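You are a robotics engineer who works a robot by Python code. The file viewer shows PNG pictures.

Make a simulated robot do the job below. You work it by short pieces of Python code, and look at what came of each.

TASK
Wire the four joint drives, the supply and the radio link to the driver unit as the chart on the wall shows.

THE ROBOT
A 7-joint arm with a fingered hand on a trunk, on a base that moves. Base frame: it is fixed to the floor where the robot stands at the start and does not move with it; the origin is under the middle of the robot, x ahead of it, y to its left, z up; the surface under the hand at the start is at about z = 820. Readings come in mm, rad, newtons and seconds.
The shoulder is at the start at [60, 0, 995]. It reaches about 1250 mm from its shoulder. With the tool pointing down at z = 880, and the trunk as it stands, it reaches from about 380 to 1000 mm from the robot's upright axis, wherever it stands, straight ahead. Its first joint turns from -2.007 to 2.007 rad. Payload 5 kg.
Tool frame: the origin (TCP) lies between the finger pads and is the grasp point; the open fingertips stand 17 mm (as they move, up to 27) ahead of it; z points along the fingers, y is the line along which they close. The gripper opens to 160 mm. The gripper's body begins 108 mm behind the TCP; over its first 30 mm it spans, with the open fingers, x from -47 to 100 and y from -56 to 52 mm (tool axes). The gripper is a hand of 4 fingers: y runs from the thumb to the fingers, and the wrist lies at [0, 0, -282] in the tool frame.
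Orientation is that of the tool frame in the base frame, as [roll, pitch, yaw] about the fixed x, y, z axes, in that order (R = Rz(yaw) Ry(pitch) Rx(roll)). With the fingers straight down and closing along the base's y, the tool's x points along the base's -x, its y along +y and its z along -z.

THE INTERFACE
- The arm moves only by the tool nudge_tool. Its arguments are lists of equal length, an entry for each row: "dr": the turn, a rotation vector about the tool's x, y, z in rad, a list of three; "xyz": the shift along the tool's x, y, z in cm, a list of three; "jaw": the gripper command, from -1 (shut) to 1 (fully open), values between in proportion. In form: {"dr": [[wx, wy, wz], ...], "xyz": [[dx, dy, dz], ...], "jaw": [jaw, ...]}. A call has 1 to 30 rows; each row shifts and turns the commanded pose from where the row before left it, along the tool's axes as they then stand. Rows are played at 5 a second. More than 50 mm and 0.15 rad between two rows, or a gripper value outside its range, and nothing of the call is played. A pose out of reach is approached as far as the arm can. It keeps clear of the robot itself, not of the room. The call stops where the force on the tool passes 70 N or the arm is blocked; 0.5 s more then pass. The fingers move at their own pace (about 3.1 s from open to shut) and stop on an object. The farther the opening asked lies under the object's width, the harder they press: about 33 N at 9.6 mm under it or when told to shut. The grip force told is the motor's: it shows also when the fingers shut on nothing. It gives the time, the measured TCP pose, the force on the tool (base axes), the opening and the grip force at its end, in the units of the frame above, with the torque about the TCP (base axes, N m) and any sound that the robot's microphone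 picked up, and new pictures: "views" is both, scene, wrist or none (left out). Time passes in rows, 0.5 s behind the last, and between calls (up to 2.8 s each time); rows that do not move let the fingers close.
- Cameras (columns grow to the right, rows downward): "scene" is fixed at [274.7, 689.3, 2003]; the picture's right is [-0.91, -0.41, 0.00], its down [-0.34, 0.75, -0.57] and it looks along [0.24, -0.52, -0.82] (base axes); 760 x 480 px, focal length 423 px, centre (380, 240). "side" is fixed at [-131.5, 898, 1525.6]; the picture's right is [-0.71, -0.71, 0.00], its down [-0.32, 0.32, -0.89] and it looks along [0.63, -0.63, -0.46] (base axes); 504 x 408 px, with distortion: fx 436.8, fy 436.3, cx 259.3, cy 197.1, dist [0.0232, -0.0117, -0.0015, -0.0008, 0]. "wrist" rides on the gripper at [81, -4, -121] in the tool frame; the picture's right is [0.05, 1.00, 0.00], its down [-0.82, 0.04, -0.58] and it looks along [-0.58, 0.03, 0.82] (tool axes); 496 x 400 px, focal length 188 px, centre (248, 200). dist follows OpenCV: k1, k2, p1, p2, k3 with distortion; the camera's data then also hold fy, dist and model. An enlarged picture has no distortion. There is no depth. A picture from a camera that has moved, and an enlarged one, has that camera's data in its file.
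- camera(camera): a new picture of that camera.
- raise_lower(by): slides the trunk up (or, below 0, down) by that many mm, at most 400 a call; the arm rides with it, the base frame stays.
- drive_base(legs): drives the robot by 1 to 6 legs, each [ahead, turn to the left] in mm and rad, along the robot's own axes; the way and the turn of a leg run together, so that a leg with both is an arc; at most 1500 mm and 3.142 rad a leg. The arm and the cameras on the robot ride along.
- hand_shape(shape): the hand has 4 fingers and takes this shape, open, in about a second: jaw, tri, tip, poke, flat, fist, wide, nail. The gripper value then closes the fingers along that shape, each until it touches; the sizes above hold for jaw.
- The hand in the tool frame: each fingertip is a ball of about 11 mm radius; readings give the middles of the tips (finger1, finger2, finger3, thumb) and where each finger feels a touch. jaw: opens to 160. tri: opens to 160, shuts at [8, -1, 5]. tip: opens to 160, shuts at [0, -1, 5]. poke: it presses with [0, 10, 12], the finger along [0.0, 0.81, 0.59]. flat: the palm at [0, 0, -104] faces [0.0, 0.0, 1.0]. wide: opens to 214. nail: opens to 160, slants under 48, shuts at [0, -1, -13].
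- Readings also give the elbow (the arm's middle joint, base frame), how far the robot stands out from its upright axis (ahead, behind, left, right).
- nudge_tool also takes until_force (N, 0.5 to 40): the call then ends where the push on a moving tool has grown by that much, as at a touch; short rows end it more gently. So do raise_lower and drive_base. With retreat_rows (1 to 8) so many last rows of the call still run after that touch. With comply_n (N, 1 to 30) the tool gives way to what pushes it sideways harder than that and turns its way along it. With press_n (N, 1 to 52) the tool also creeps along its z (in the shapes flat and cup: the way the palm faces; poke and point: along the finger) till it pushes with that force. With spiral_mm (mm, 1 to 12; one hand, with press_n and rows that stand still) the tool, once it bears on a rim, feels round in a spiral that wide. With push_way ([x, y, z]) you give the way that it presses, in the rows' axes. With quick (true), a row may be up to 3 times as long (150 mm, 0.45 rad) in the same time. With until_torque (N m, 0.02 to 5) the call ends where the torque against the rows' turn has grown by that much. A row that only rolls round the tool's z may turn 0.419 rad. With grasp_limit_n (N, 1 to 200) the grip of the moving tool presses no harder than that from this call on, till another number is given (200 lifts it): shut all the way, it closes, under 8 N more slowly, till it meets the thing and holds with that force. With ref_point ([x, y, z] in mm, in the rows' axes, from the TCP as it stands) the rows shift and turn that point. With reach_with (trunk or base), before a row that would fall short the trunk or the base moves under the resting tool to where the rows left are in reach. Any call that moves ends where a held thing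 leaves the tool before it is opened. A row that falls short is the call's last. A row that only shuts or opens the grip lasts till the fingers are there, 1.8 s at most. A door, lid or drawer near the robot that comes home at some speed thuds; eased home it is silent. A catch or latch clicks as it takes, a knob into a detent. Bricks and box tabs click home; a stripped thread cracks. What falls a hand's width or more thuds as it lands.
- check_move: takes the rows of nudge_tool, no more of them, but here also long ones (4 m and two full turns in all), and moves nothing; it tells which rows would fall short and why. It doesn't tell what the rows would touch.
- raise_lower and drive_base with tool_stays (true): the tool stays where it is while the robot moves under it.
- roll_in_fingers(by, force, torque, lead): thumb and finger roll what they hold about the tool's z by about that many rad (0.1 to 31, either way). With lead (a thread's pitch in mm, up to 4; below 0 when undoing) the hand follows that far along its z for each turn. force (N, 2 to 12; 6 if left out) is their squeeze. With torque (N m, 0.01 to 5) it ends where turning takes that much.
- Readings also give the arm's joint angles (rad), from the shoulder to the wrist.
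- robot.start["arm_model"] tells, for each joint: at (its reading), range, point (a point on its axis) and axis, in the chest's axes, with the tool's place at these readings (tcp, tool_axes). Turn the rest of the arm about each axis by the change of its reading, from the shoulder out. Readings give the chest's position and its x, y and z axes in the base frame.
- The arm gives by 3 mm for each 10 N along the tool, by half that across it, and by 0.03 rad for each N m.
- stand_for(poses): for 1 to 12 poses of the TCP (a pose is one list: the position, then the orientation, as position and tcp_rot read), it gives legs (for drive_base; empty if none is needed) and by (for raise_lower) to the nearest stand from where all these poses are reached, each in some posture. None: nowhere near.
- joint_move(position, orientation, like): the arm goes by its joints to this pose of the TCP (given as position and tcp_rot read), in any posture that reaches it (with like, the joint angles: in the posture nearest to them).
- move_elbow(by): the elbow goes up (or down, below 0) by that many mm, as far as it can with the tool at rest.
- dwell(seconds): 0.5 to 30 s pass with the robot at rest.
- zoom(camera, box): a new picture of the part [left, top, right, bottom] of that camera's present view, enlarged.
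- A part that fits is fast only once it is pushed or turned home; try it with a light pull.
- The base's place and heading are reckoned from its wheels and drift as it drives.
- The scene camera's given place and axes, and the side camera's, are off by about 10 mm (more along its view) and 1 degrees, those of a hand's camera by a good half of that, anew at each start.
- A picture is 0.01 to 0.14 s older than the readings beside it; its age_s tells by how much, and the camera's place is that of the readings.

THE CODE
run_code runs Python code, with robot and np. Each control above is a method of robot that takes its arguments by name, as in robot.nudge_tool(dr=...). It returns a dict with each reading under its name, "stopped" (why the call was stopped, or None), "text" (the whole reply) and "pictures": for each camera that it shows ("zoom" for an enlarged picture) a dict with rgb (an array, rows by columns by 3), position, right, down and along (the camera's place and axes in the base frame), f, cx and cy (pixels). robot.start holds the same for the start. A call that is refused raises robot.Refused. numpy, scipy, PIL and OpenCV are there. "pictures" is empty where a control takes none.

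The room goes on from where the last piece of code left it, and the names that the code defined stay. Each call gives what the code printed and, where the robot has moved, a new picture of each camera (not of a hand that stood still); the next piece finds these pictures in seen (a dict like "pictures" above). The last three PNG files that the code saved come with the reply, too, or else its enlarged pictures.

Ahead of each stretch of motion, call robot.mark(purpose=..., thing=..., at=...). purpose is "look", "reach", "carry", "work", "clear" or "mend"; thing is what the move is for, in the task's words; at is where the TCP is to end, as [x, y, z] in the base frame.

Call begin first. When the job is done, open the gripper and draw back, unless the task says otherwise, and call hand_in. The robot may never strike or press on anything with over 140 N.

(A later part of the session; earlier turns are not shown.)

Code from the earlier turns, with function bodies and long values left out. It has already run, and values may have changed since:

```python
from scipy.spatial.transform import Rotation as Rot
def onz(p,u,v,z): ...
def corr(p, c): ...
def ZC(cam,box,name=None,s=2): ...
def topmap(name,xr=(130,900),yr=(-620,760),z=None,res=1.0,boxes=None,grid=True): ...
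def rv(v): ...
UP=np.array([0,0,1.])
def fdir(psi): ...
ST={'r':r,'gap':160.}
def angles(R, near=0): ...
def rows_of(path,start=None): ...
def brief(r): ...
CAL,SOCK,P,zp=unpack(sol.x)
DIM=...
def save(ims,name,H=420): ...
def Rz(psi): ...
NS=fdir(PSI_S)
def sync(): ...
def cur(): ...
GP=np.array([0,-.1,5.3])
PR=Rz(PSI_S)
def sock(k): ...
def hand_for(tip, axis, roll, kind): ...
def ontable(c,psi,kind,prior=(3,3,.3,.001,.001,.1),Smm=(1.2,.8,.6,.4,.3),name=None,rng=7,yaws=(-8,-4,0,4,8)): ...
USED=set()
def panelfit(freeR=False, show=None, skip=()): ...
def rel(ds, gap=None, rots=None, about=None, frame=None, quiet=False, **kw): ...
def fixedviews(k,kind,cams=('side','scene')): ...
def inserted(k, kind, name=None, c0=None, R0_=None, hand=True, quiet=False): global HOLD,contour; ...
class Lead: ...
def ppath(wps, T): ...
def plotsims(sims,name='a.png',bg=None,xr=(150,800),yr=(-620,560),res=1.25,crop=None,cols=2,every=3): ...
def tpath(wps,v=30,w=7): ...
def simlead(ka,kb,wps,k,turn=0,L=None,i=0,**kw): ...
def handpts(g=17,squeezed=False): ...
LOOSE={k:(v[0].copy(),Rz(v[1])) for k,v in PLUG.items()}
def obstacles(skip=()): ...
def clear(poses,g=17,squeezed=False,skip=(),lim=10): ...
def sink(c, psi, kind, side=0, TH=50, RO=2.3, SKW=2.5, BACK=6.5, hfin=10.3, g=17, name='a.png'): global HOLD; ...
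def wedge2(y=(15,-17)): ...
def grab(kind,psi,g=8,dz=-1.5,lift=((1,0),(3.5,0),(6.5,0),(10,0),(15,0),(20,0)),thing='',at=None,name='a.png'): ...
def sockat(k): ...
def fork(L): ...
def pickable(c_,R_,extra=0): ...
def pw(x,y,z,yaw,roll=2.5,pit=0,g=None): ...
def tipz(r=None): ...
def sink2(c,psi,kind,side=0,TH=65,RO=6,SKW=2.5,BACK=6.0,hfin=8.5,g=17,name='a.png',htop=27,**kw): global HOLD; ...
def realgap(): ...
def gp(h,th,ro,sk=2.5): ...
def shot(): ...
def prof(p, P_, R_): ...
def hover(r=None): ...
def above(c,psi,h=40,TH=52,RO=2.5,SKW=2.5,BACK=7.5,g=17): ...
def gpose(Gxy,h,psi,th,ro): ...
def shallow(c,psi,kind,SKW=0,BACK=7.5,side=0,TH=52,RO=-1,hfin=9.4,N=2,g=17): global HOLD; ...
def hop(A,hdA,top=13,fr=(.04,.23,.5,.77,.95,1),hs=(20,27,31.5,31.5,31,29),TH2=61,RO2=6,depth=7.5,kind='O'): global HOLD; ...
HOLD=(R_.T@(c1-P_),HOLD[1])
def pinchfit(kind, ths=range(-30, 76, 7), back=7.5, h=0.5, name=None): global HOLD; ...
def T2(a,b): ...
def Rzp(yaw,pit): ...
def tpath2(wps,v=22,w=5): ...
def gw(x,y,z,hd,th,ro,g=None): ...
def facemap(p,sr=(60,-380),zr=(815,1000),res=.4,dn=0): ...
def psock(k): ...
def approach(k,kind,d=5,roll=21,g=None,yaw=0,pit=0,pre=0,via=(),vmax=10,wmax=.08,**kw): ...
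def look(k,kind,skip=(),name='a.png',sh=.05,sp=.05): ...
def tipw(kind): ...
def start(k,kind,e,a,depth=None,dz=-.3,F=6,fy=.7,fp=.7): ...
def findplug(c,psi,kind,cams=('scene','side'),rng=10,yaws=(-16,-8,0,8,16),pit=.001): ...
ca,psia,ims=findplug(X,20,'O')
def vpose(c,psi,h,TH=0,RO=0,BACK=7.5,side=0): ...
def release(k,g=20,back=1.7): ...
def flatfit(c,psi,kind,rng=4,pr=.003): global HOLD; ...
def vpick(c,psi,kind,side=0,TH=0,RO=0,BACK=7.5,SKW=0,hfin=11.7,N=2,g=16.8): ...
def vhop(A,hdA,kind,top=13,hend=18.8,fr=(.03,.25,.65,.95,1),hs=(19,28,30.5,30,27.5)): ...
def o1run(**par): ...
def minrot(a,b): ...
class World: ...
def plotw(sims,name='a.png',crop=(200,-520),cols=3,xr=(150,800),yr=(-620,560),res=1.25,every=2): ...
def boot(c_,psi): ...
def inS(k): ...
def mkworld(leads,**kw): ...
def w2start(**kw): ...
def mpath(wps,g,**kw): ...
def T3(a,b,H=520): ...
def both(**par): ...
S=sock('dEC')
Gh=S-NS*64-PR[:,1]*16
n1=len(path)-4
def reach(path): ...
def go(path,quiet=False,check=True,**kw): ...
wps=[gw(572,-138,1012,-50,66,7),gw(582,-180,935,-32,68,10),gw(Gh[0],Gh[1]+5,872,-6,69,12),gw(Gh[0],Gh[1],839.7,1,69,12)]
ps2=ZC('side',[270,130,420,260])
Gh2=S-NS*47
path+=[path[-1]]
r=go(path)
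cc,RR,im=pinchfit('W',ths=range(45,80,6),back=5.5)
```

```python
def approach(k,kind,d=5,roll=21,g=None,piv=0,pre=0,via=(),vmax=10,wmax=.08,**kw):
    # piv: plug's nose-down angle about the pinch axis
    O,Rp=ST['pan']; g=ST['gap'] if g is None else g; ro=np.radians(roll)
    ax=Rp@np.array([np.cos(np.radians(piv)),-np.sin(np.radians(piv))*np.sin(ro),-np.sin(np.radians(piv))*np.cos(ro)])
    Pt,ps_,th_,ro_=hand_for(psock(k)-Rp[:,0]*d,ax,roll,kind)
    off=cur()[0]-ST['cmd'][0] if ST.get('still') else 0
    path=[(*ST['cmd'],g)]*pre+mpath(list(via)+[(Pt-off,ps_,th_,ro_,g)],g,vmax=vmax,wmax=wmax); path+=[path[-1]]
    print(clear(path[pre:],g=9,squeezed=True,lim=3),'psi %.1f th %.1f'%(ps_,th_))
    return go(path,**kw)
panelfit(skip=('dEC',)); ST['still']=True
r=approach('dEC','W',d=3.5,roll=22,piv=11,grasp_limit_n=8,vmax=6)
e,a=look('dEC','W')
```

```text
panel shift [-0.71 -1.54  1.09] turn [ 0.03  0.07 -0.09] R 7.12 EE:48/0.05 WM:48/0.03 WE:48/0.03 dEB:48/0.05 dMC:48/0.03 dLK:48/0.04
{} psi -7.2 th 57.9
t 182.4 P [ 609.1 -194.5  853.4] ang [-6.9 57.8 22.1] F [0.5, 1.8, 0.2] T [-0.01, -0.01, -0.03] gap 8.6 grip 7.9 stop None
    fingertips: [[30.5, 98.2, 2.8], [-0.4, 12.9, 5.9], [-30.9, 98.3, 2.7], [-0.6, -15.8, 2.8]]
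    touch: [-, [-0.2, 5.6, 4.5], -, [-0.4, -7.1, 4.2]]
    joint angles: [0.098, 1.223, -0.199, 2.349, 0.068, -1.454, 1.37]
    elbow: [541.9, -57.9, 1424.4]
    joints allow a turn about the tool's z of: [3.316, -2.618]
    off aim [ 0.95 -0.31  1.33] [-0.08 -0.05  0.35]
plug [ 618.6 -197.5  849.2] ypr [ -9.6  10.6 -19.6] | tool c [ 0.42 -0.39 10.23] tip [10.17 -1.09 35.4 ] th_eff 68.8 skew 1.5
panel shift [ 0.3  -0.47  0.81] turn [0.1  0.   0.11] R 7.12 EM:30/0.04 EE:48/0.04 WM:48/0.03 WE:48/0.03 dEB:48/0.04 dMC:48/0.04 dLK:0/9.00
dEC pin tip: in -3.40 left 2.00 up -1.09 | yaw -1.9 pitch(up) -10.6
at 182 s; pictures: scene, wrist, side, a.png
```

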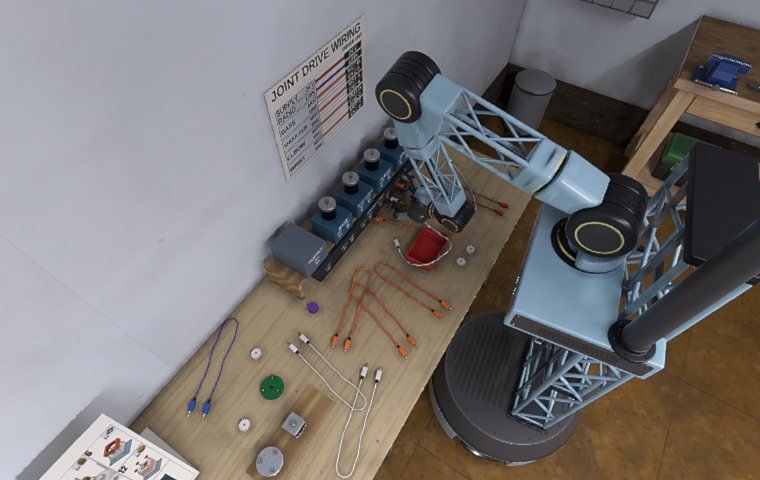

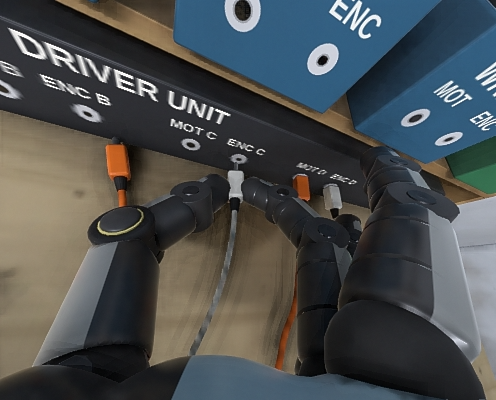

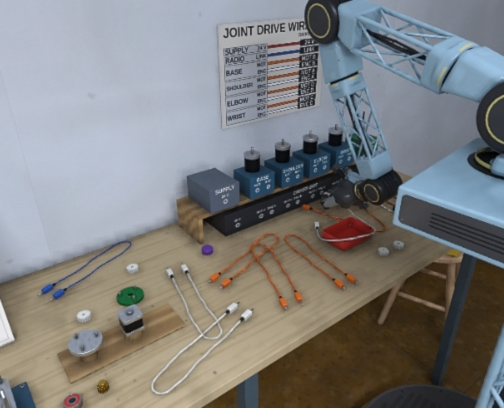

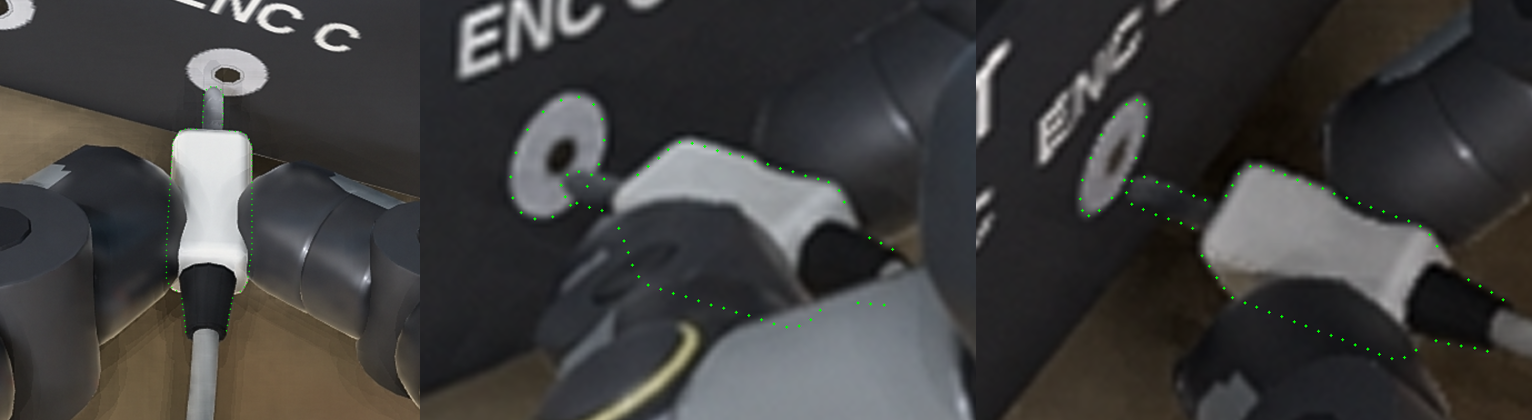

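```python
def start2(k,kind,e,a,dz=0,F=6,extra=1.8):
    # start the pin, then bring the pinch onto the socket's axis (the plug pivots in the pinch)
    Lp=18.5+DIM[kind]['lp']; l,u=-e[1],-e[2]+dz; n=-e[0]; free=DIM[kind]['lp']/2
    dl,du=Lp*a[1],Lp*a[2]; d1=min(3.2,free-1); sl,su=a[1]/a[0],a[2]/a[0]
    ds=[[max(0,n-2.6),l,u],[max(0,n-1),l,u],[n+1.2,l+sl*.5,u+su*.5],[n+d1,l+sl*2,u+su*2]]
    m=int(np.clip(np.ceil(np.hypot(dl,du)/2.2),1,8))
    for i in range(1,m+1): f_=i/m; ds.append([n+d1+(free-d1)*f_-(1-a[0])*Lp*f_,l+sl*2*(1-f_)+dl*f_,u+su*2*(1-f_)+du*f_])
    ds.append([ds[-1][0]+extra,*ds[-1][1:]])
    return rel(ds,until_force=F)
def insfit(k,kind,name='a.png'):
    global HOLD
    panelfit(skip=(k,)); O,Rp=ST['pan']; P_,R_=cur(); c0=P_+R_@HOLD[0]; R0=R_@HOLD[1]; Q=minrot(R0[:,0],Rp[:,0]); Gw=P_+R_@GP
    c0=Gw+Q@(c0-Gw); g_,im=inserted(k,kind,c0=c0,R0_=Q@R0); wedge2(); save([im]+fixedviews(k,kind),name,420); return g_
r=start2('dEC','W',e,a); g_=insfit('dEC','W')
```

```text
t 184.3 P [ 619.4 -201.   850.1] ang [-6.9 57.9 22.1] F [-2.9, -0.3, 0.7] T [0.01, 0.0, 0.02] gap 8.6 grip 8.4 stop None
    fingertips: [[30.1, 95.1, 3.8], [-0.1, 10.7, 5.4], [-29.8, 95.2, 4.0], [0.0, -14.5, 3.1]]
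    touch: [-, [0.0, 5.9, 4.9], -, [-0.2, -7.4, 3.4]]
    joint angles: [0.096, 1.237, -0.204, 2.316, 0.066, -1.433, 1.375]
    elbow: [541.7, -54.3, 1420.2]
    joints allow a turn about the tool's z of: [3.316, -2.618]
    F panel [-2.8 -0.7  0.7]
panel shift [-1.38 -0.82  0.16] turn [ 0.07 -0.01 -0.01] R 7.12 EE:48/0.04 WM:48/0.03 WE:48/0.03 dEB:48/0.04 dMC:48/0.03 dLK:0/9.00
dEC body to face 7.76 mm | yaw 1.7 pitch(up) -0.4 tool c [ 1.11 -0.22  8.52]
   over top: finger -5.2 thumb -6.1 | from front: 15.9 17.1
at 184 s; pictures: scene, wrist, side, a.png
```

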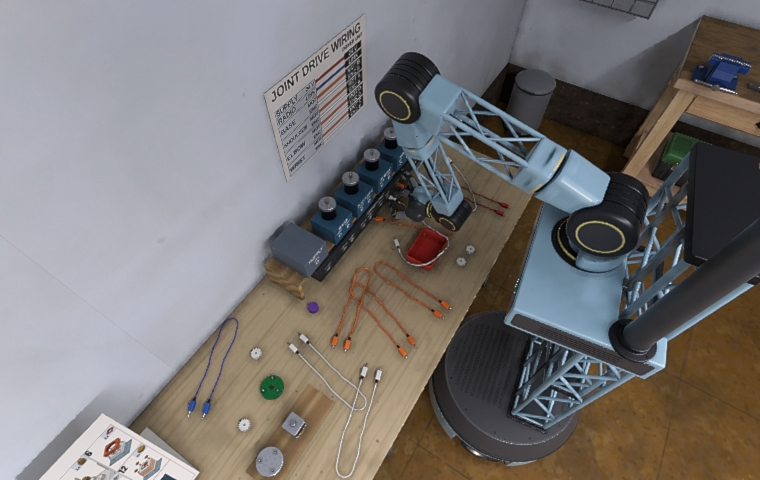

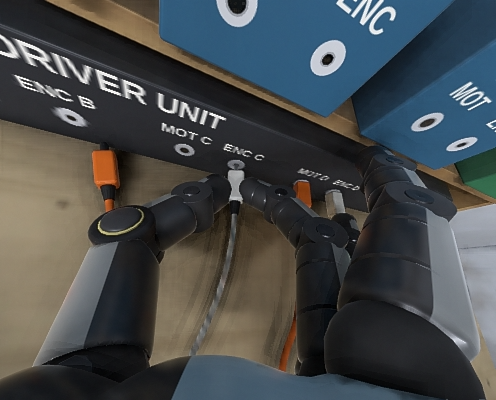

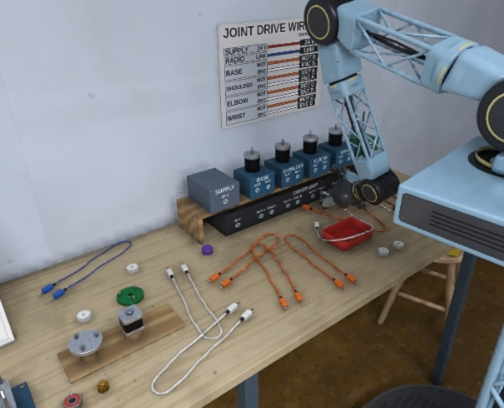

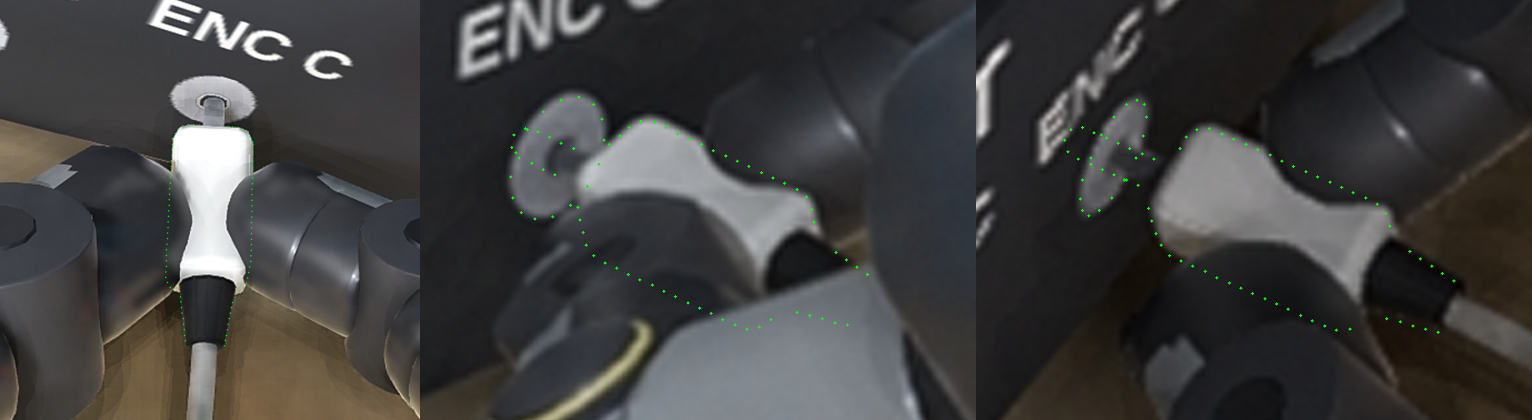

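```python
def push(k,kind,gapmm,N=28,F=30,l=0,u=0,more=11):
    robot.mark(purpose='work',thing='plug into '+k+': press home',at=sockat(k))
    tot=gapmm+more; r=rel([[0,l,u]]*2+[[x,l,u] for x in np.linspace(0,tot,int(np.ceil(tot/3))+1)[1:]],until_force=F,grasp_limit_n=N)
    g_=insfit(k,kind); return r,g_
r,g_=push('dEC','W',7.8,l=.6,more=9)
```

```text
t 186.3 P [ 627.4 -200.4  849.1] ang [-8.2 58.  21.4] F [-22.1, 2.1, -2.6] T [0.29, -0.36, -0.59] gap 8.6 grip 28.0 stop None
    fingertips: [[30.6, 93.8, 4.9], [-0.1, 10.7, 5.4], [-29.8, 95.2, 4.0], [-0.2, -11.4, 2.3]]
    touch: [[37.8, 96.5, 2.6], [-0.2, 7.1, 4.6], -, [-0.2, -5.8, 1.9]]
    joint angles: [0.099, 1.229, -0.19, 2.299, 0.084, -1.403, 1.379]
    elbow: [541.1, -54.5, 1427.7]
    joints allow a turn about the tool's z of: [3.316, -2.618]
    heard: snap
    F panel [-22.2  -0.9  -2.6]
panel shift [ 1.09 -0.61  0.32] turn [-0.01 -0.06 -0.  ] R 7.12 EM:32/0.04 EE:48/0.04 WM:48/0.03 WE:48/0.03 dEB:48/0.04 dMC:48/0.04 dLK:0/9.00
dEC body to face -1.11 mm | yaw 1.2 pitch(up) -0.1 tool c [1.22 0.81 8.25]
   over top: finger -5.8 thumb -6.0 | from front: 15.8 16.8
at 186 s; pictures: scene, wrist, side, a.png
```

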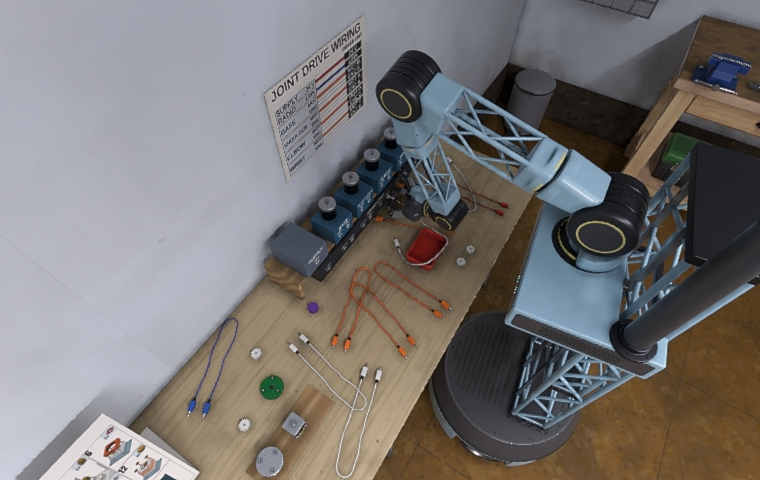

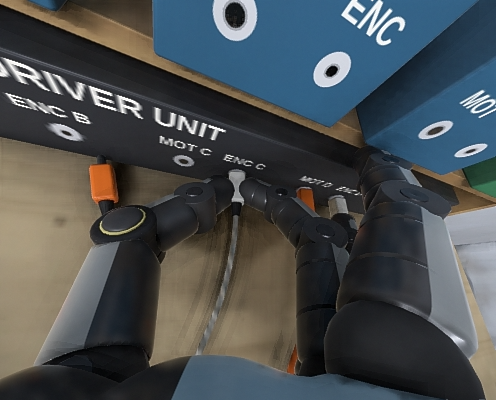

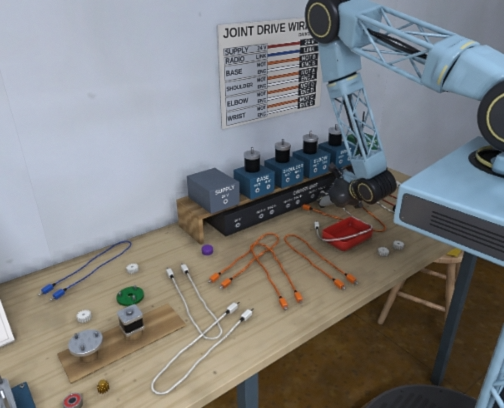

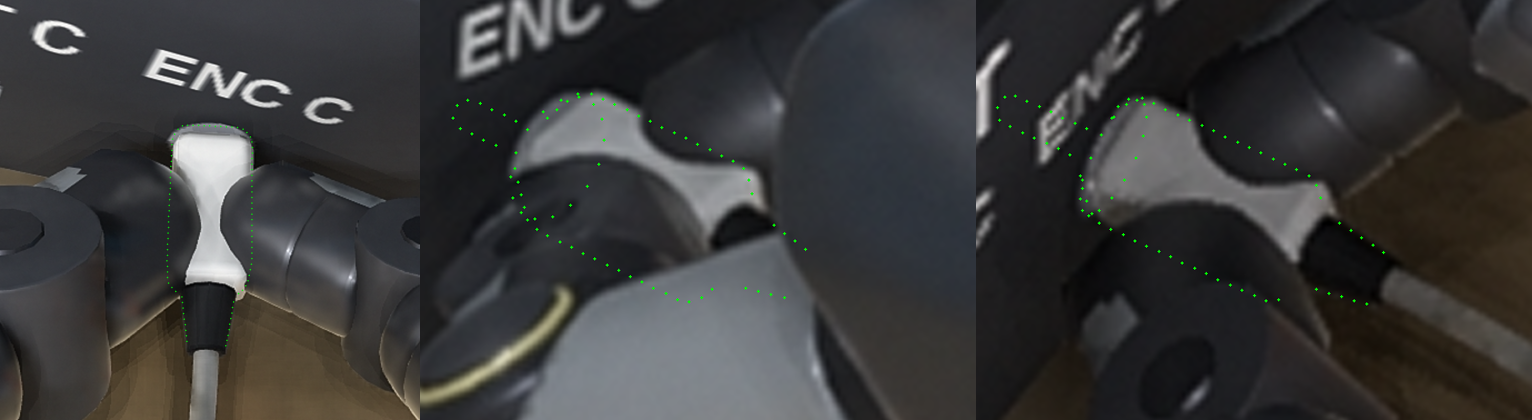

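```python
def pull(k,kind,back=None,want=4.5):
    robot.mark(purpose='work',thing='plug in '+k+': light pull',at=sockat(k))
    Fp=PR.T@np.array(ST['r']['force']); back=back or (-Fp[0]+want)*.52
    r=rel([[-back*.35,0,0],[-back*.7,0,0],[-back*.92,0,0],[-back,0,0],[-back,0,0],[-back,0,0]],quiet=True)
    Fp=PR.T@np.array(r['mean force']); print('t',r['t'],'back %.1f'%back,'pull',Fp.round(1),[l for l in r['text'].split('\n') if 'heard' in l])
    panelfit(skip=(k,)); g_,im=inserted(k,kind); return Fp[0],im
f_,im=pull('dEC','W')
base=corr(robot.camera(camera='scene')['pictures']['scene'],CAL['scene']); X=onz(base,396,242,826.7); print(X)
cw,psiw,ims=findplug(X,-40,'W'); ca,psia,ims2=findplug(ca,10,'O'); save(ims+ims2,'b.png',350)
topmap('a.png',xr=(230,720),yr=(-560,200),res=.75);
```

```text
t 187.6 back 13.9 pull [ 6.2 -2.4 -3. ] []
panel shift [-0.27 -0.93  1.36] turn [-0.01 -0.12 -0.12] R 7.12 EM:30/0.04 EE:48/0.04 WM:48/0.03 WE:48/0.03 dEB:48/0.04 dMC:48/0.04 dLK:0/9.00
dEC body to face -1.42 mm | yaw 2.0 pitch(up) 0.2 tool c [1.94 0.63 9.83]
[547.0584 -48.8532 826.7   ]
found [543.8 -45.4 826.2] [-49.   0.  -0.]
found [ 638.3 -112.7  826.6] [11.7 -0.   0. ]
at 188 s; pictures: scene, wrist, side, b.png, a.png
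```

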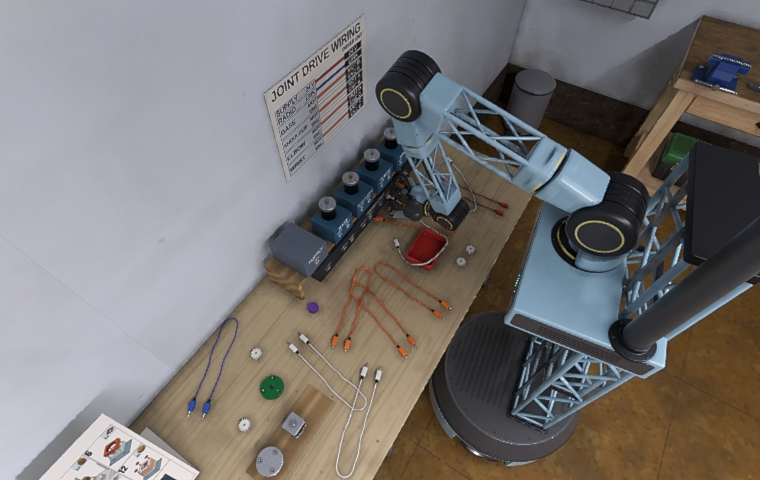

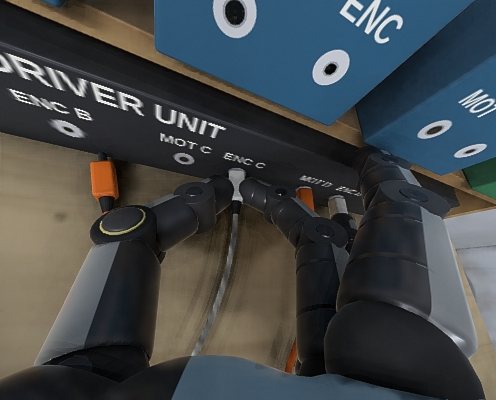

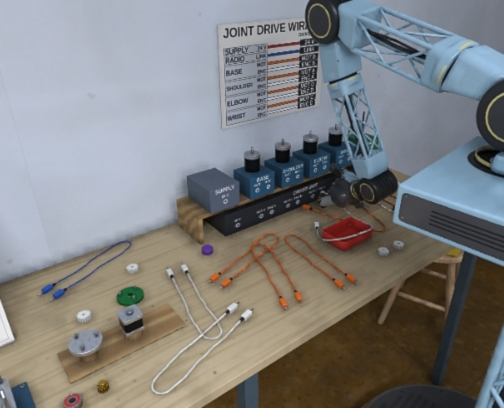

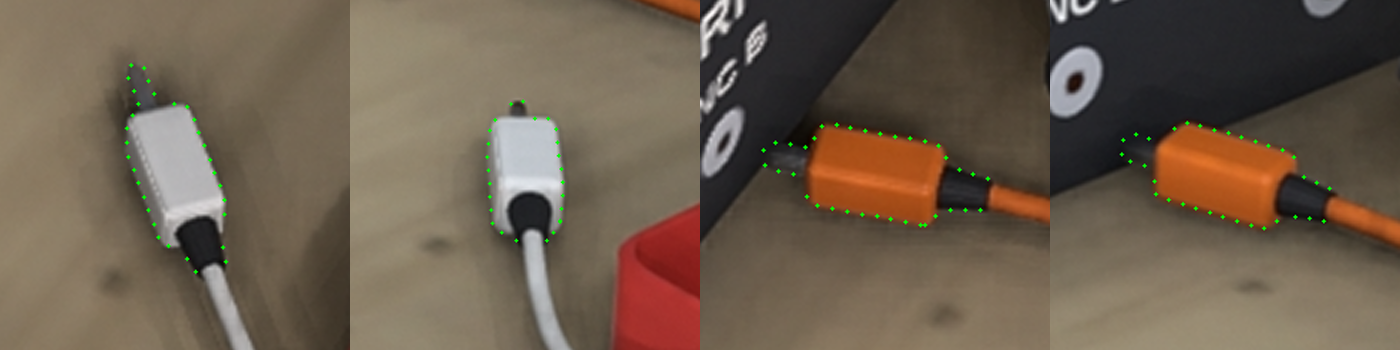

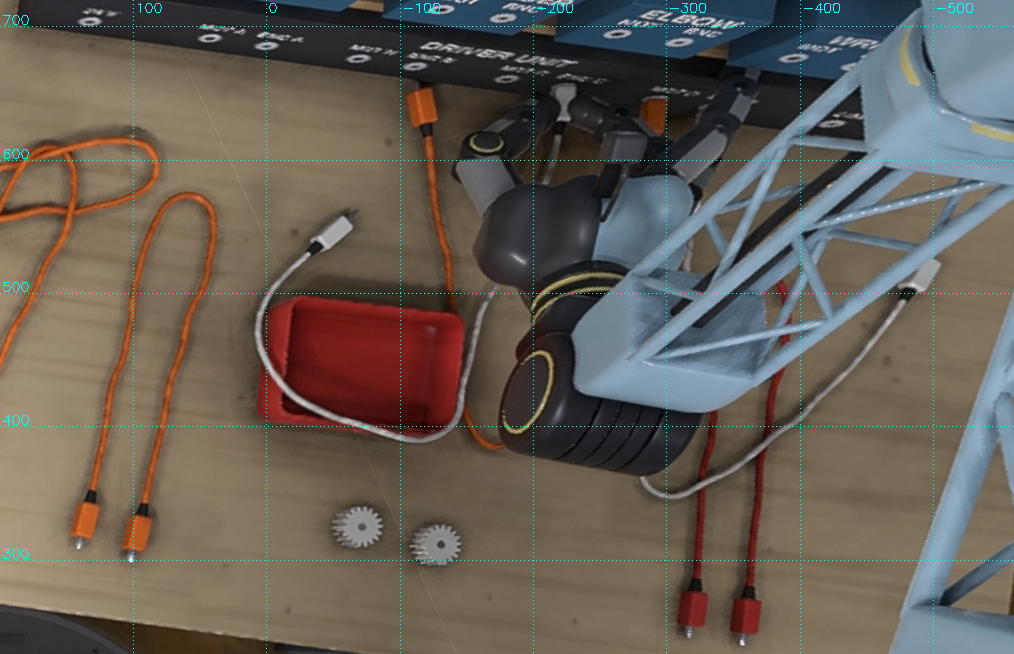

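```python
USED.add('dEC')
for k in ('W2b',): LOOSE.pop(k,None)
LOOSE['W2a']=(cw,Rz(psiw)); LOOSE['O1a']=(ca,Rz(psia))
S=sock('dMC')
for TH_,RO_ in ((50,21),(54,21),(54,17),(50,17)): print('dMC',TH_,RO_,clear([gpose(S-NS*d,24.2,-8.5,TH_,RO_) for d in (38,29,19)],g=9,squeezed=True,lim=4))
USED.add('dMC')
for hd in (-3,-8,-14):
  for TH_ in (40,46,52):
    G=ca-fdir(psia)*7; print('O1a',hd,TH_,clear([gpose(G,14.5,hd,TH_,2)],g=20,skip=('table','O1a'),lim=5))
USED.discard('dMC')
for TH_,RO_ in ((0,0),(10,0),(0,4)):
    pose=vpose(cw,psiw,13,TH_,RO_); print('W2a',TH_,RO_,clear([pose],skip=('table','W2a'),lim=8),(pose[0]+pose[1]@[-30,124,-14]).round(),(pose[0]+pose[1]@[30,124,-14]).round())
```

```text
dMC 50 21 {'panel/f1': -8.6, 'panel/tnail': 3.6, 'dMDboot/f3': 3.5, 'O1a/tDIP': 3.1, 'O1a/tmid': 2.4, 'O1a/ttip': 2.4}
dMC 54 21 {'panel/f1': -6.8, 'panel/tnail': 3.4, 'dMDboot/f3': 1.8, 'O1a/tDIP': 2.8, 'O1a/tmid': 1.7, 'O1a/ttip': 1.9}
dMC 54 17 {'panel/f1': -6.8, 'panel/tnail': 3.4, 'dMD/f3': 3.3, 'dMDboot/f3': -2.3, 'dEC/ftip': 2.4, 'dEC/fmid': 4.0, 'dECboot/fDIP': 2.6, 'O1a/tDIP': 4.0, 'O1a/tmid': 3.9, 'O1a/ttip': 3.7}
dMC 50 17 {'panel/f1': -8.5, 'panel/tnail': 3.6, 'dMDboot/f3': -0.8, 'dEC/ftip': 2.7, 'dECboot/fDIP': 3.8}
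O1a -3 40 {'panel/f1': -3.5, 'dMC/fDIP': -4.4, 'dMC/ftip': -2.1, 'dMC/fmid': -1.2, 'dMCboot/fDIP': -8.4, 'dMCboot/ftip': -8.4, 'dMCboot/fmid': -9.9}
O1a -3 46 {'panel/f1': 0.1, 'dMC/fDIP': -2.9, 'dMC/ftip': -1.5, 'dMC/fmid': 0.2, 'dMCboot/fDIP': -8.1, 'dMCboot/ftip': -8.1, 'dMCboot/fmid': -9.6}
O1a -3 52 {'panel/f1': 3.8, 'dMC/fDIP': -1.3, 'dMC/ftip': -0.9, 'dMC/fmid': 1.5, 'dMCboot/fDIP': -7.0, 'dMCboot/ftip': -7.0, 'dMCboot/fmid': -8.5}
O1a -8 40 {'dMC/fDIP': -1.2, 'dMC/ftip': 0.5, 'dMC/fmid': 2.3, 'dMCboot/fDIP': -5.6, 'dMCboot/ftip': -5.6, 'dMCboot/fmid': -7.1}
O1a -8 46 {'dMC/fDIP': 0.5, 'dMC/ftip': 1.2, 'dMC/fmid': 3.7, 'dMCboot/fDIP': -4.7, 'dMCboot/ftip': -4.5, 'dMCboot/fmid': -6.0}
O1a -8 52 {'dMC/fDIP': 2.2, 'dMC/ftip': 1.8, 'dMC/fmid': 4.9, 'dMCboot/fDIP': -5.0, 'dMCboot/ftip': -3.8, 'dMCboot/fmid': -4.8}
O1a -14 40 {'dMC/fDIP': 2.7, 'dMC/ftip': 3.5, 'dMCboot/fDIP': -3.1, 'dMCboot/ftip': -1.9, 'dMCboot/fmid': -2.9}
O1a -14 46 {'dMC/fDIP': 4.5, 'dMC/ftip': 3.9, 'dMCboot/fDIP': -2.6, 'dMCboot/ftip': -1.1, 'dMCboot/fmid': -1.7}
O1a -14 52 {'dMC/ftip': 4.3, 'dMCboot/fDIP': -1.9, 'dMCboot/ftip': -0.3, 'dMCboot/fmid': -0.5}
W2a 0 0 {'tray/f3': -10.7, 'tray/f1': -6.3} [426. -98. 852.] [ 465. -144.  852.]
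W2a 10 0 {'tray/f3': -16.2, 'tray/f1': -5.1, 'tray/fDIP': 7.8} [424. -96. 847.] [ 462. -141.  857.]
W2a 0 4 {'tray/f3': -2.1, 'tray/f1': -1.2} [427. -97. 861.] [ 466. -143.  861.]
at 188 s; pictures: none, as the robot has not moved
```

```python
r=release('dEC',back=2.5); ST['cmd']=cur(); ST['still']=True
P_,R_=cur(); a0=angles(R_); G0=P_+R_@GP
Go=ca-fdir(psia)*4.5
robot.mark(purpose='reach',thing='orange lead, loose end lying against the driver',at=gpose(Go,15,-10,44,3)[0].round().tolist())
wps=[(P_-NS*14+UP*10,*a0,20),gw(*(G0-NS*26+UP*30+PR[:,1]*25),-9,51,14),gw(Go[0]-4,Go[1],820.2+42,-10,44,4)]
path=mpath(wps,20,vmax=22,wmax=.1); path+=[path[-1]]; print(clear(path[2:],g=20,lim=4))
r=go(path); ca,psia,im=ontable(ca,psia,'O',rng=4); save([im],'a.png',450)
```

```text
{}
9 rows: every row is in reach
t 191.2 P [ 626.9 -111.6  866.2] ang [-10.   44.    4.7] F [0.9, 0.3, 0.5] T [-0.04, 0.0, 0.0] gap 19.3 grip 0.0 stop None
    fingertips: [[30.3, 120.9, -12.2], [0.2, 20.0, 6.2], [-30.5, 124.3, -14.7], [-0.7, -23.2, 4.2]]
    joint angles: [0.108, 1.007, -0.054, 2.368, 0.063, -1.0, 1.538]
    elbow: [503.3, -49.2, 1525.9]
    joints allow a turn about the tool's z of: [3.142, -3.491]
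    off aim [-1.04 -0.58 -0.73] [-0.89 -0.1  -0.15]
on table [ 637.31 -114.41  826.12] [11.6 -0.  -0. ]
at 191 s; pictures: scene, wrist, side, a.png
```

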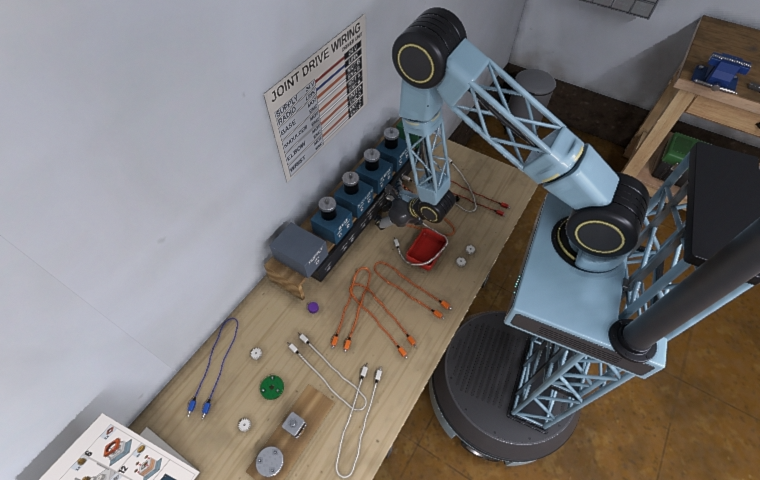

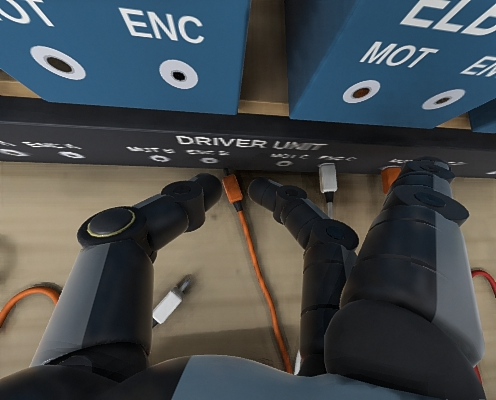

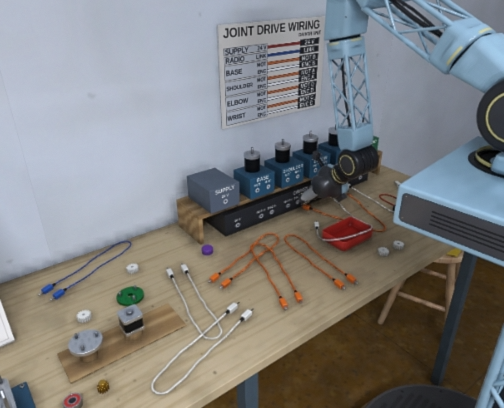

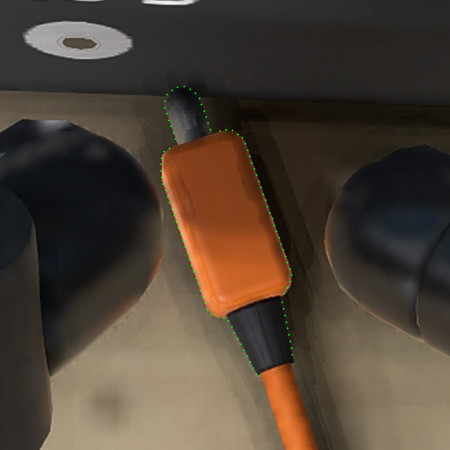

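```python
off=cur()[0]-ST['cmd'][0]
Go=ca-fdir(psia)*4.5-off-PR[:,1]*.7; Ge=np.array([546,-127.,0])
path=[(*gpose(Go,h,-10,44,ro),g) for h,ro,g in ((31,3.5,20),(21,3,20),(16,2.6,20),(14.3,2.5,20),(14.3,2.5,6),(14.3,2.5,6),(14.3,2.5,6))]
drag=[(*gpose(Go+(Ge-Go)*f_,15.5 if f_<.1 else 17,-10+13*max(0,f_-.1)/.9,44,3 if f_<.1 else 5),6) for f_ in (.05,.17,.33,.5,.67,.83,.95,1)]
print(clear(path[2:]+drag,g=14,skip=('O1a',),lim=3))
r=go(path,grasp_limit_n=2); tipz(); cc,RR,im0=flatfit(ca,psia-6,'O')
if r['finger_force']>1 and r['finger_gap']>8:
    robot.mark(purpose='carry',thing='orange lead, loose end: slide it clear of MOT C',at=drag[-1][0].round().tolist())
    r=go(drag); tipz(); P_,R_=cur(); c1=P_+R_@HOLD[0]; c1[2]=828; cc,RR,im=flatfit(c1,10,'O',pr=.03); save([im0,im],'a.png',450)
```

```text
{'table/tnail': -1.6, 'table/f3': 1.8, 'table/ttip': 1.5}
7 rows: every row is in reach
t 193.6 P [ 629.  -113.6  839.6] ang [-10.   44.2   3. ] F [1.4, 1.7, 4.0] T [0.14, -0.05, -0.01] gap 11.1 grip 1.8 stop None
    mean force: [0.27, 1.68, 4.31]
    fingertips: [[29.8, 116.2, -7.7], [-0.4, 15.1, 6.0], [-30.5, 117.3, -9.2], [-0.6, -19.3, 4.4]]
    touch: [-, [-3.7, 7.2, 5.3], -, [-5.6, -17.5, 15.8]]
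    joint angles: [0.14, 1.07, -0.04, 2.327, 0.026, -1.026, 1.557]
    elbow: [514.1, -64.9, 1497.7]
    joints allow a turn about the tool's z of: [3.142, -3.316]
    off aim [0.4  1.31 0.55] [-0.59 -0.23 -0.1 ]
   tip heights f1 51.1 f2 14.9 f3 10.2 thumb 14.1
plug [ 638.5 -113.   826.3] [ 8.8 -0.1  0. ] tool c [-3.21 -2.49 14.28] h by touch [2.2, 11.5]
   over top: finger 2.5 thumb 2.3 | from front: 21.8 12.7
8 rows: every row is in reach
t 195.8 P [ 543.6 -126.3  842.3] ang [ 2.6 43.6  5.6] F [0.9, -0.1, 0.6] T [0.0, 0.01, -0.01] gap 3.8 grip 0.0 stop stopped in row 8: the held thing left the tool; the commanded pose is now the measured one
    fingertips: [[30.2, 121.4, -12.5], [0.8, 13.0, 7.2], [-30.1, 124.8, -14.8], [0.2, -16.1, 5.0]]
    joint angles: [0.204, 1.117, -0.152, 2.471, -0.262, -1.229, 1.461]
    elbow: [516.7, -100.1, 1474.7]
    joints allow a turn about the tool's z of: [3.491, -3.142]
    stopped in row 8: the held thing left the tool; the commanded pose is now the measured one
    off aim [ 1.91 -1.43  0.41] [-0.82  0.07 -0.57]
   tip heights f1 63.3 f2 17.9 f3 23.7 thumb 16.1
plug [ 550.6 -123.8  827.9] [18.6  1.1  1.4] tool c [-4.32 -5.65 13.91] h by touch [None, None]
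   over top: finger 4.5 thumb 2.1 | from front: 20.9 13.4
at 196 s; pictures: scene, wrist, side, a.png
```

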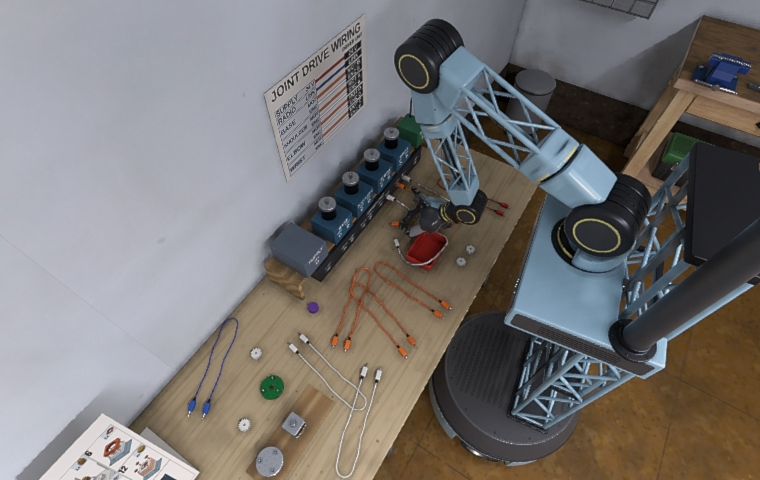

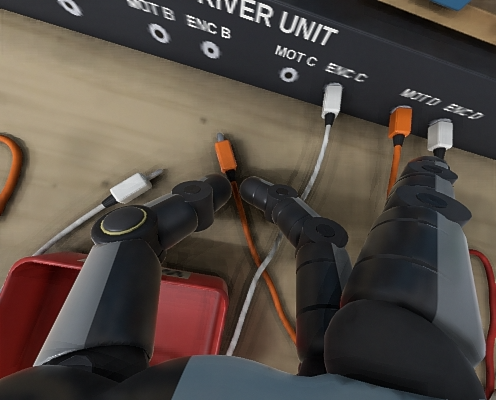

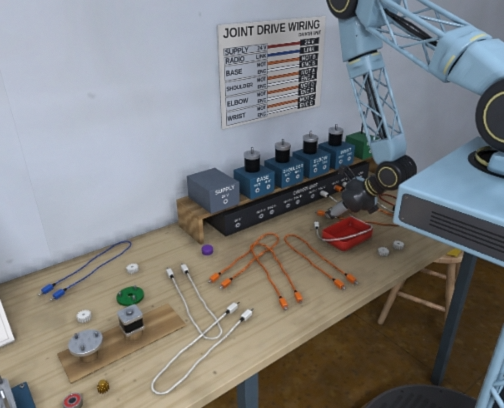

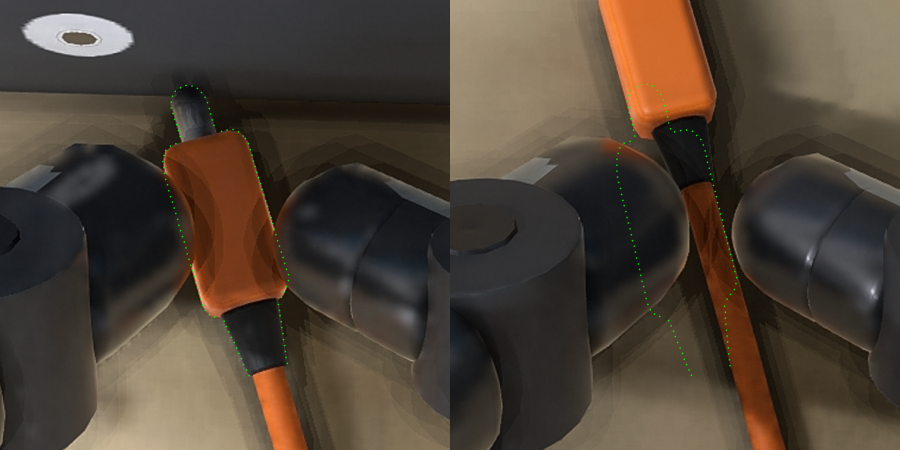

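```python
ST['cmd']=cur()
robot.mark(purpose='reach',thing='white lead, plug for WRIST ENC',at=vpose(cw,psiw,13)[0].round().tolist())
Gw_=cw-fdir(psiw)*7
P_,R_=cur(); G0=P_+R_@GP
wps=[gw(G0[0],G0[1]+3,862,0,40,6),gw(544,-85,885,-22,20,4),gw(Gw_[0],Gw_[1],820.2+50,-42,0,2)]
path=mpath(wps,19,vmax=22,wmax=.125); path+=[path[-1]]; print(clear(path[1:],g=19,skip=('O1a',),lim=4))
r=go(path); cw,psiw,im=ontable(cw,psiw,'W',rng=5); ca,psia,im2=ontable(np.array([585,-115,826.7]),17,'O',rng=12); save([im,im2],'a.png',450)
```

```text
{}
13 rows: every row is in reach
t 198.6 P [538.5 -37.7 877.4] ang [-41.9  -0.4   2.2] F [-0.3, -0.2, 0.0] T [0.04, 0.0, 0.01] gap 17.2 grip 0.0 stop None
    fingertips: [[29.7, 124.5, -14.5], [0.5, 19.9, 7.3], [-30.1, 124.8, -14.8], [0.2, -21.8, 4.0]]
    joint angles: [-0.072, 0.812, -0.155, 2.215, 0.527, 0.175, 1.744]
    elbow: [450.8, 19.1, 1608.4]
    joints allow a turn about the tool's z of: [1.92, -6.283]
    off aim [0.29 1.17 1.48] [-0.    0.48  0.07]
on table [543.93 -45.89 825.94] [-49.  -0.  -0.]
on table [ 579.58 -116.6   826.02] [21.  0.  0.]
at 199 s; pictures: scene, wrist, side, a.png
```

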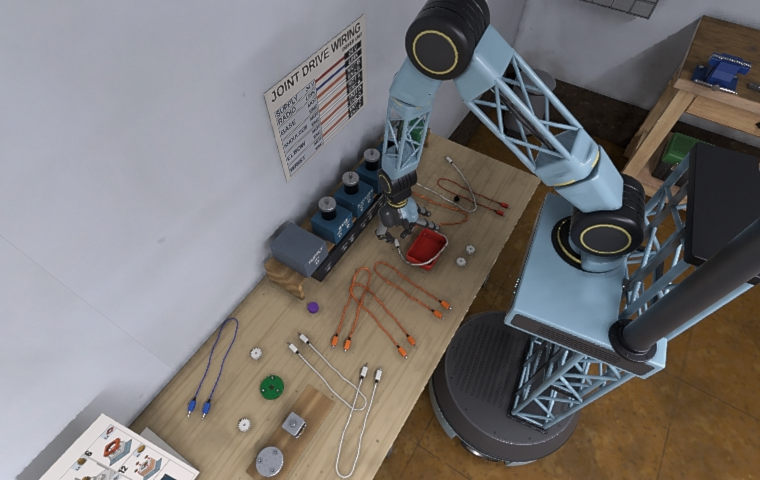

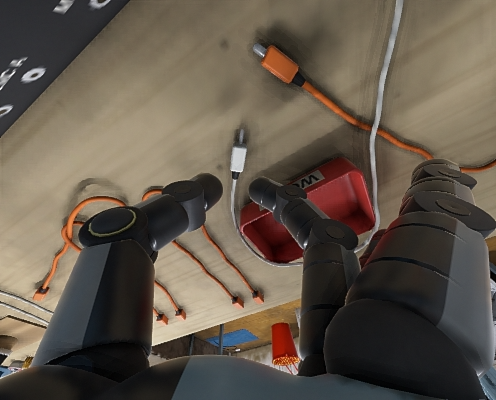

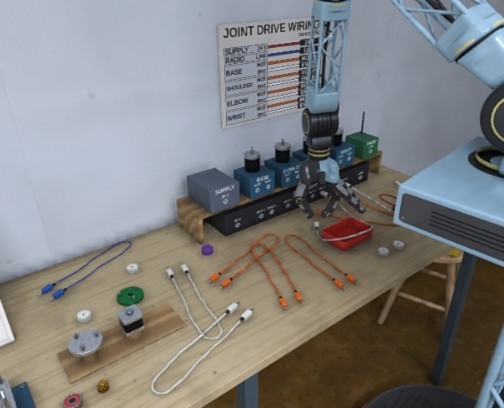

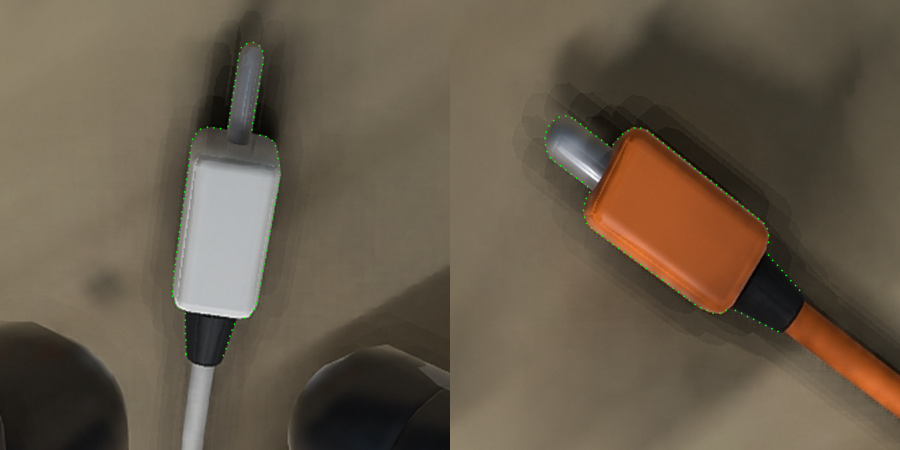

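```python
def vpick(c,psi,kind,side=0,TH=0,RO=0,BACK=7.5,SKW=0,press=1.2,N=2,g=None):
    g=ST['gap'] if g is None else g; off=(cur()[0]-ST['cmd'][0])*.7
    left=np.cross(UP,fdir(psi)); G=c-fdir(psi)*BACK-off; sg=np.clip(side,-1.3,1.3); hd=psi-SKW
    hfin=7*np.sin(np.radians(abs(TH)))+13.9*np.cos(np.radians(TH))-.9+17*np.sin(np.radians(RO))-press+(c[2]-826.7)-off[2]
    P_,R_=ST['cmd']; top,Rt=gpose(G+left*sg,26,hd,TH,RO); w=Rot.from_matrix(R_.T@Rt).as_rotvec(); n=max(1,int(np.ceil(max(np.linalg.norm(top-P_)/12,np.linalg.norm(w)/.08))))
    path=[(P_+(top-P_)*(i+1)/n,R_@rv(w*(i+1)/n),g) for i in range(n)]
    path+=[(*gpose(G+left*l,h,hd,TH,RO),gg) for h,l,gg in ((hfin+8,sg,g),(hfin+3,side,g),(hfin,side,g),(hfin,side,g),(hfin,side,6),(hfin,side,6),(hfin,side,6))]
    r=go(path,grasp_limit_n=N); ST['G']=(G+left*side,hd,TH,RO,hfin); tipz()
    return flatfit(c+left*side,psi,kind)
LOOSE['O1a']=(ca,Rz(psia))
cc,RR,im=vpick(cw,psiw,'W',RO=1,SKW=-7,BACK=6.5); save([im],'a.png',450)
```

```text
10 rows: every row is in reach
t 201.1 P [540.  -41.5 839.4] ang [-42.1   0.    1.3] F [-0.4, 0.9, 4.8] T [-0.21, 0.28, -0.03] gap 9.4 grip 2.6 stop None
    mean force: [0.58, 1.16, 4.41]
    fingertips: [[30.2, 115.9, -6.9], [0.2, 15.1, 7.0], [-30.6, 122.6, -12.5], [0.0, -18.0, 3.6]]
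    touch: [-, [1.6, 6.2, 7.3], [-26.8, 134.1, -9.0], [0.0, -13.4, 12.2]]
    joint angles: [0.002, 0.887, -0.08, 2.192, 0.543, 0.091, 1.71]
    elbow: [471.5, -3.3, 1580.0]
    joints allow a turn about the tool's z of: [2.094, -6.283]
    off aim [1.15 1.17 2.81] [-0.34  0.36 -0.02]
   tip heights f1 28.3 f2 11.8 f3 34.1 thumb 14.3
plug [543.6 -45.  827.6] [-47.6   0.1  -0.2] tool c [ 5.15  0.97 11.07] h by touch [0.5, 8.5]
   over top: finger -1.2 thumb 0.2 | from front: 16.8 19.9
at 201 s; pictures: scene, wrist, side, a.png
```

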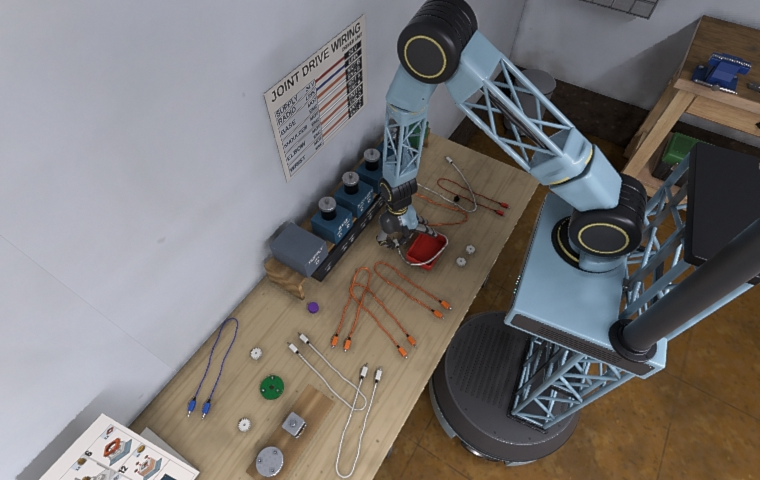

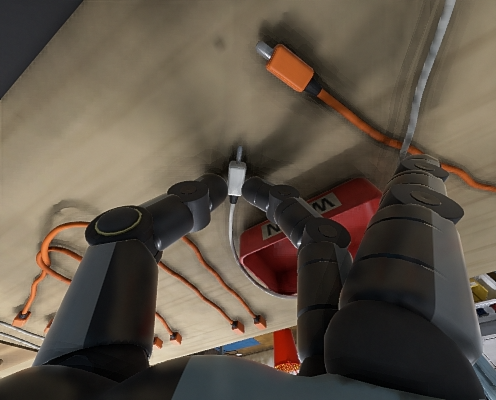

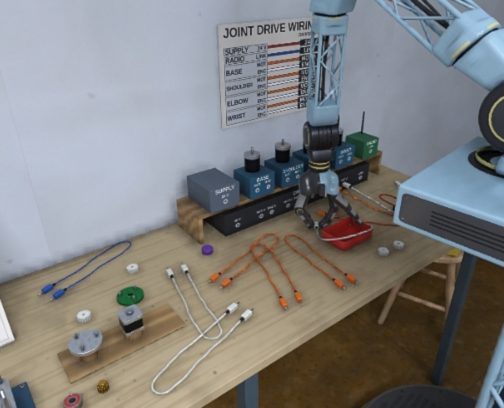

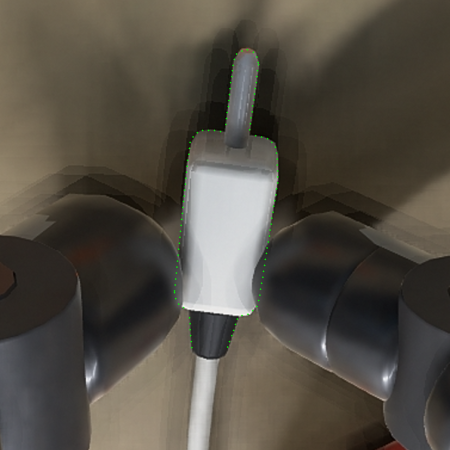

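```python
def hop2(rows,A,kind,top=13):
    # rows: (fraction,h,heading,TH,roll); heights as measured over the bench
    G=ST['G'][0]; off=ST.get('off',np.zeros(3)); A=np.array([A[0],A[1],G[2]])-off*[1,1,0]
    path=[(*gpose(G+(A-G)*f_,h-off[2],hd,th,ro),6) for f_,h,hd,th,ro in rows]
    print(clear(path[1:],g=12,skip=('table',),lim=3))
    r=go(path); tipz()
    if r['stopped']: return None,None,None
    P_,R_=cur(); hd=rows[-1][2]; c1=P_+R_@GP+fdir(hd)*6; c1[2]=820.2+top+6.5
    return flatfit(c1,hd,kind,pr=.03)
ST['off']=np.array([.5,1,1.5]); LOOSE.pop('W2a',None)
rows=[(0,17,-42,0,3),(.05,25,-38,2,5),(.2,30,-31.5,6,6),(.42,32,-24.5,10,6),(.63,33,-17.5,14,6),(.81,34,-10.5,18,6),(.94,34,-3.5,22,5),(1,32,3,26.5,5),(1,27.5,3,33.5,5),(1,23.5,3,40.5,5),(1,20.6,3,47.5,6),(1,19.6,3,54,7),(1,19.6,3,54,7)]
robot.mark(purpose='reach',thing='white plug: rest it on the orange end to grip its flat sides',at=[575,-117,843])
cc,RR,im=hop2(rows,ca-fdir(psia)*1,'W'); save([im],'a.png',450)
```

```text
{'O1a/ttip': -1.4, 'O1a/ftip': 2.1}
13 rows: every row is in reach
t 204.1 P [ 575.5 -116.5  844.2] ang [ 3.2 53.6  6.9] F [-0.1, 0.5, 0.8] T [0.04, 0.02, 0.0] gap 8.2 grip 2.1 stop None
    fingertips: [[30.4, 116.4, -7.9], [-0.7, 14.5, 6.5], [-29.8, 115.1, -6.2], [0.0, -18.0, 3.6]]
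    touch: [-, [1.6, 7.0, 5.8], -, [-0.8, -6.4, 4.8]]
    joint angles: [0.312, 1.197, -0.04, 2.423, -0.264, -1.414, 1.318]
    elbow: [517.1, -149.3, 1438.5]
    joints allow a turn about the tool's z of: [3.316, -3.142]
    off aim [0.08 1.33 1.3 ] [0.02 0.03 0.03]
   tip heights f1 65.7 f2 19.9 f3 16.2 thumb 18.2
plug [ 589.4 -117.2  840.8] [-1.6 -5.6  0.7] tool c [ 7.37  1.2  13.64] h by touch [-1.2, -0.1]
   over top: finger -5.2 thumb -7.9 | from front: 22.2 26.7
at 204 s; pictures: scene, wrist, side, a.png
```

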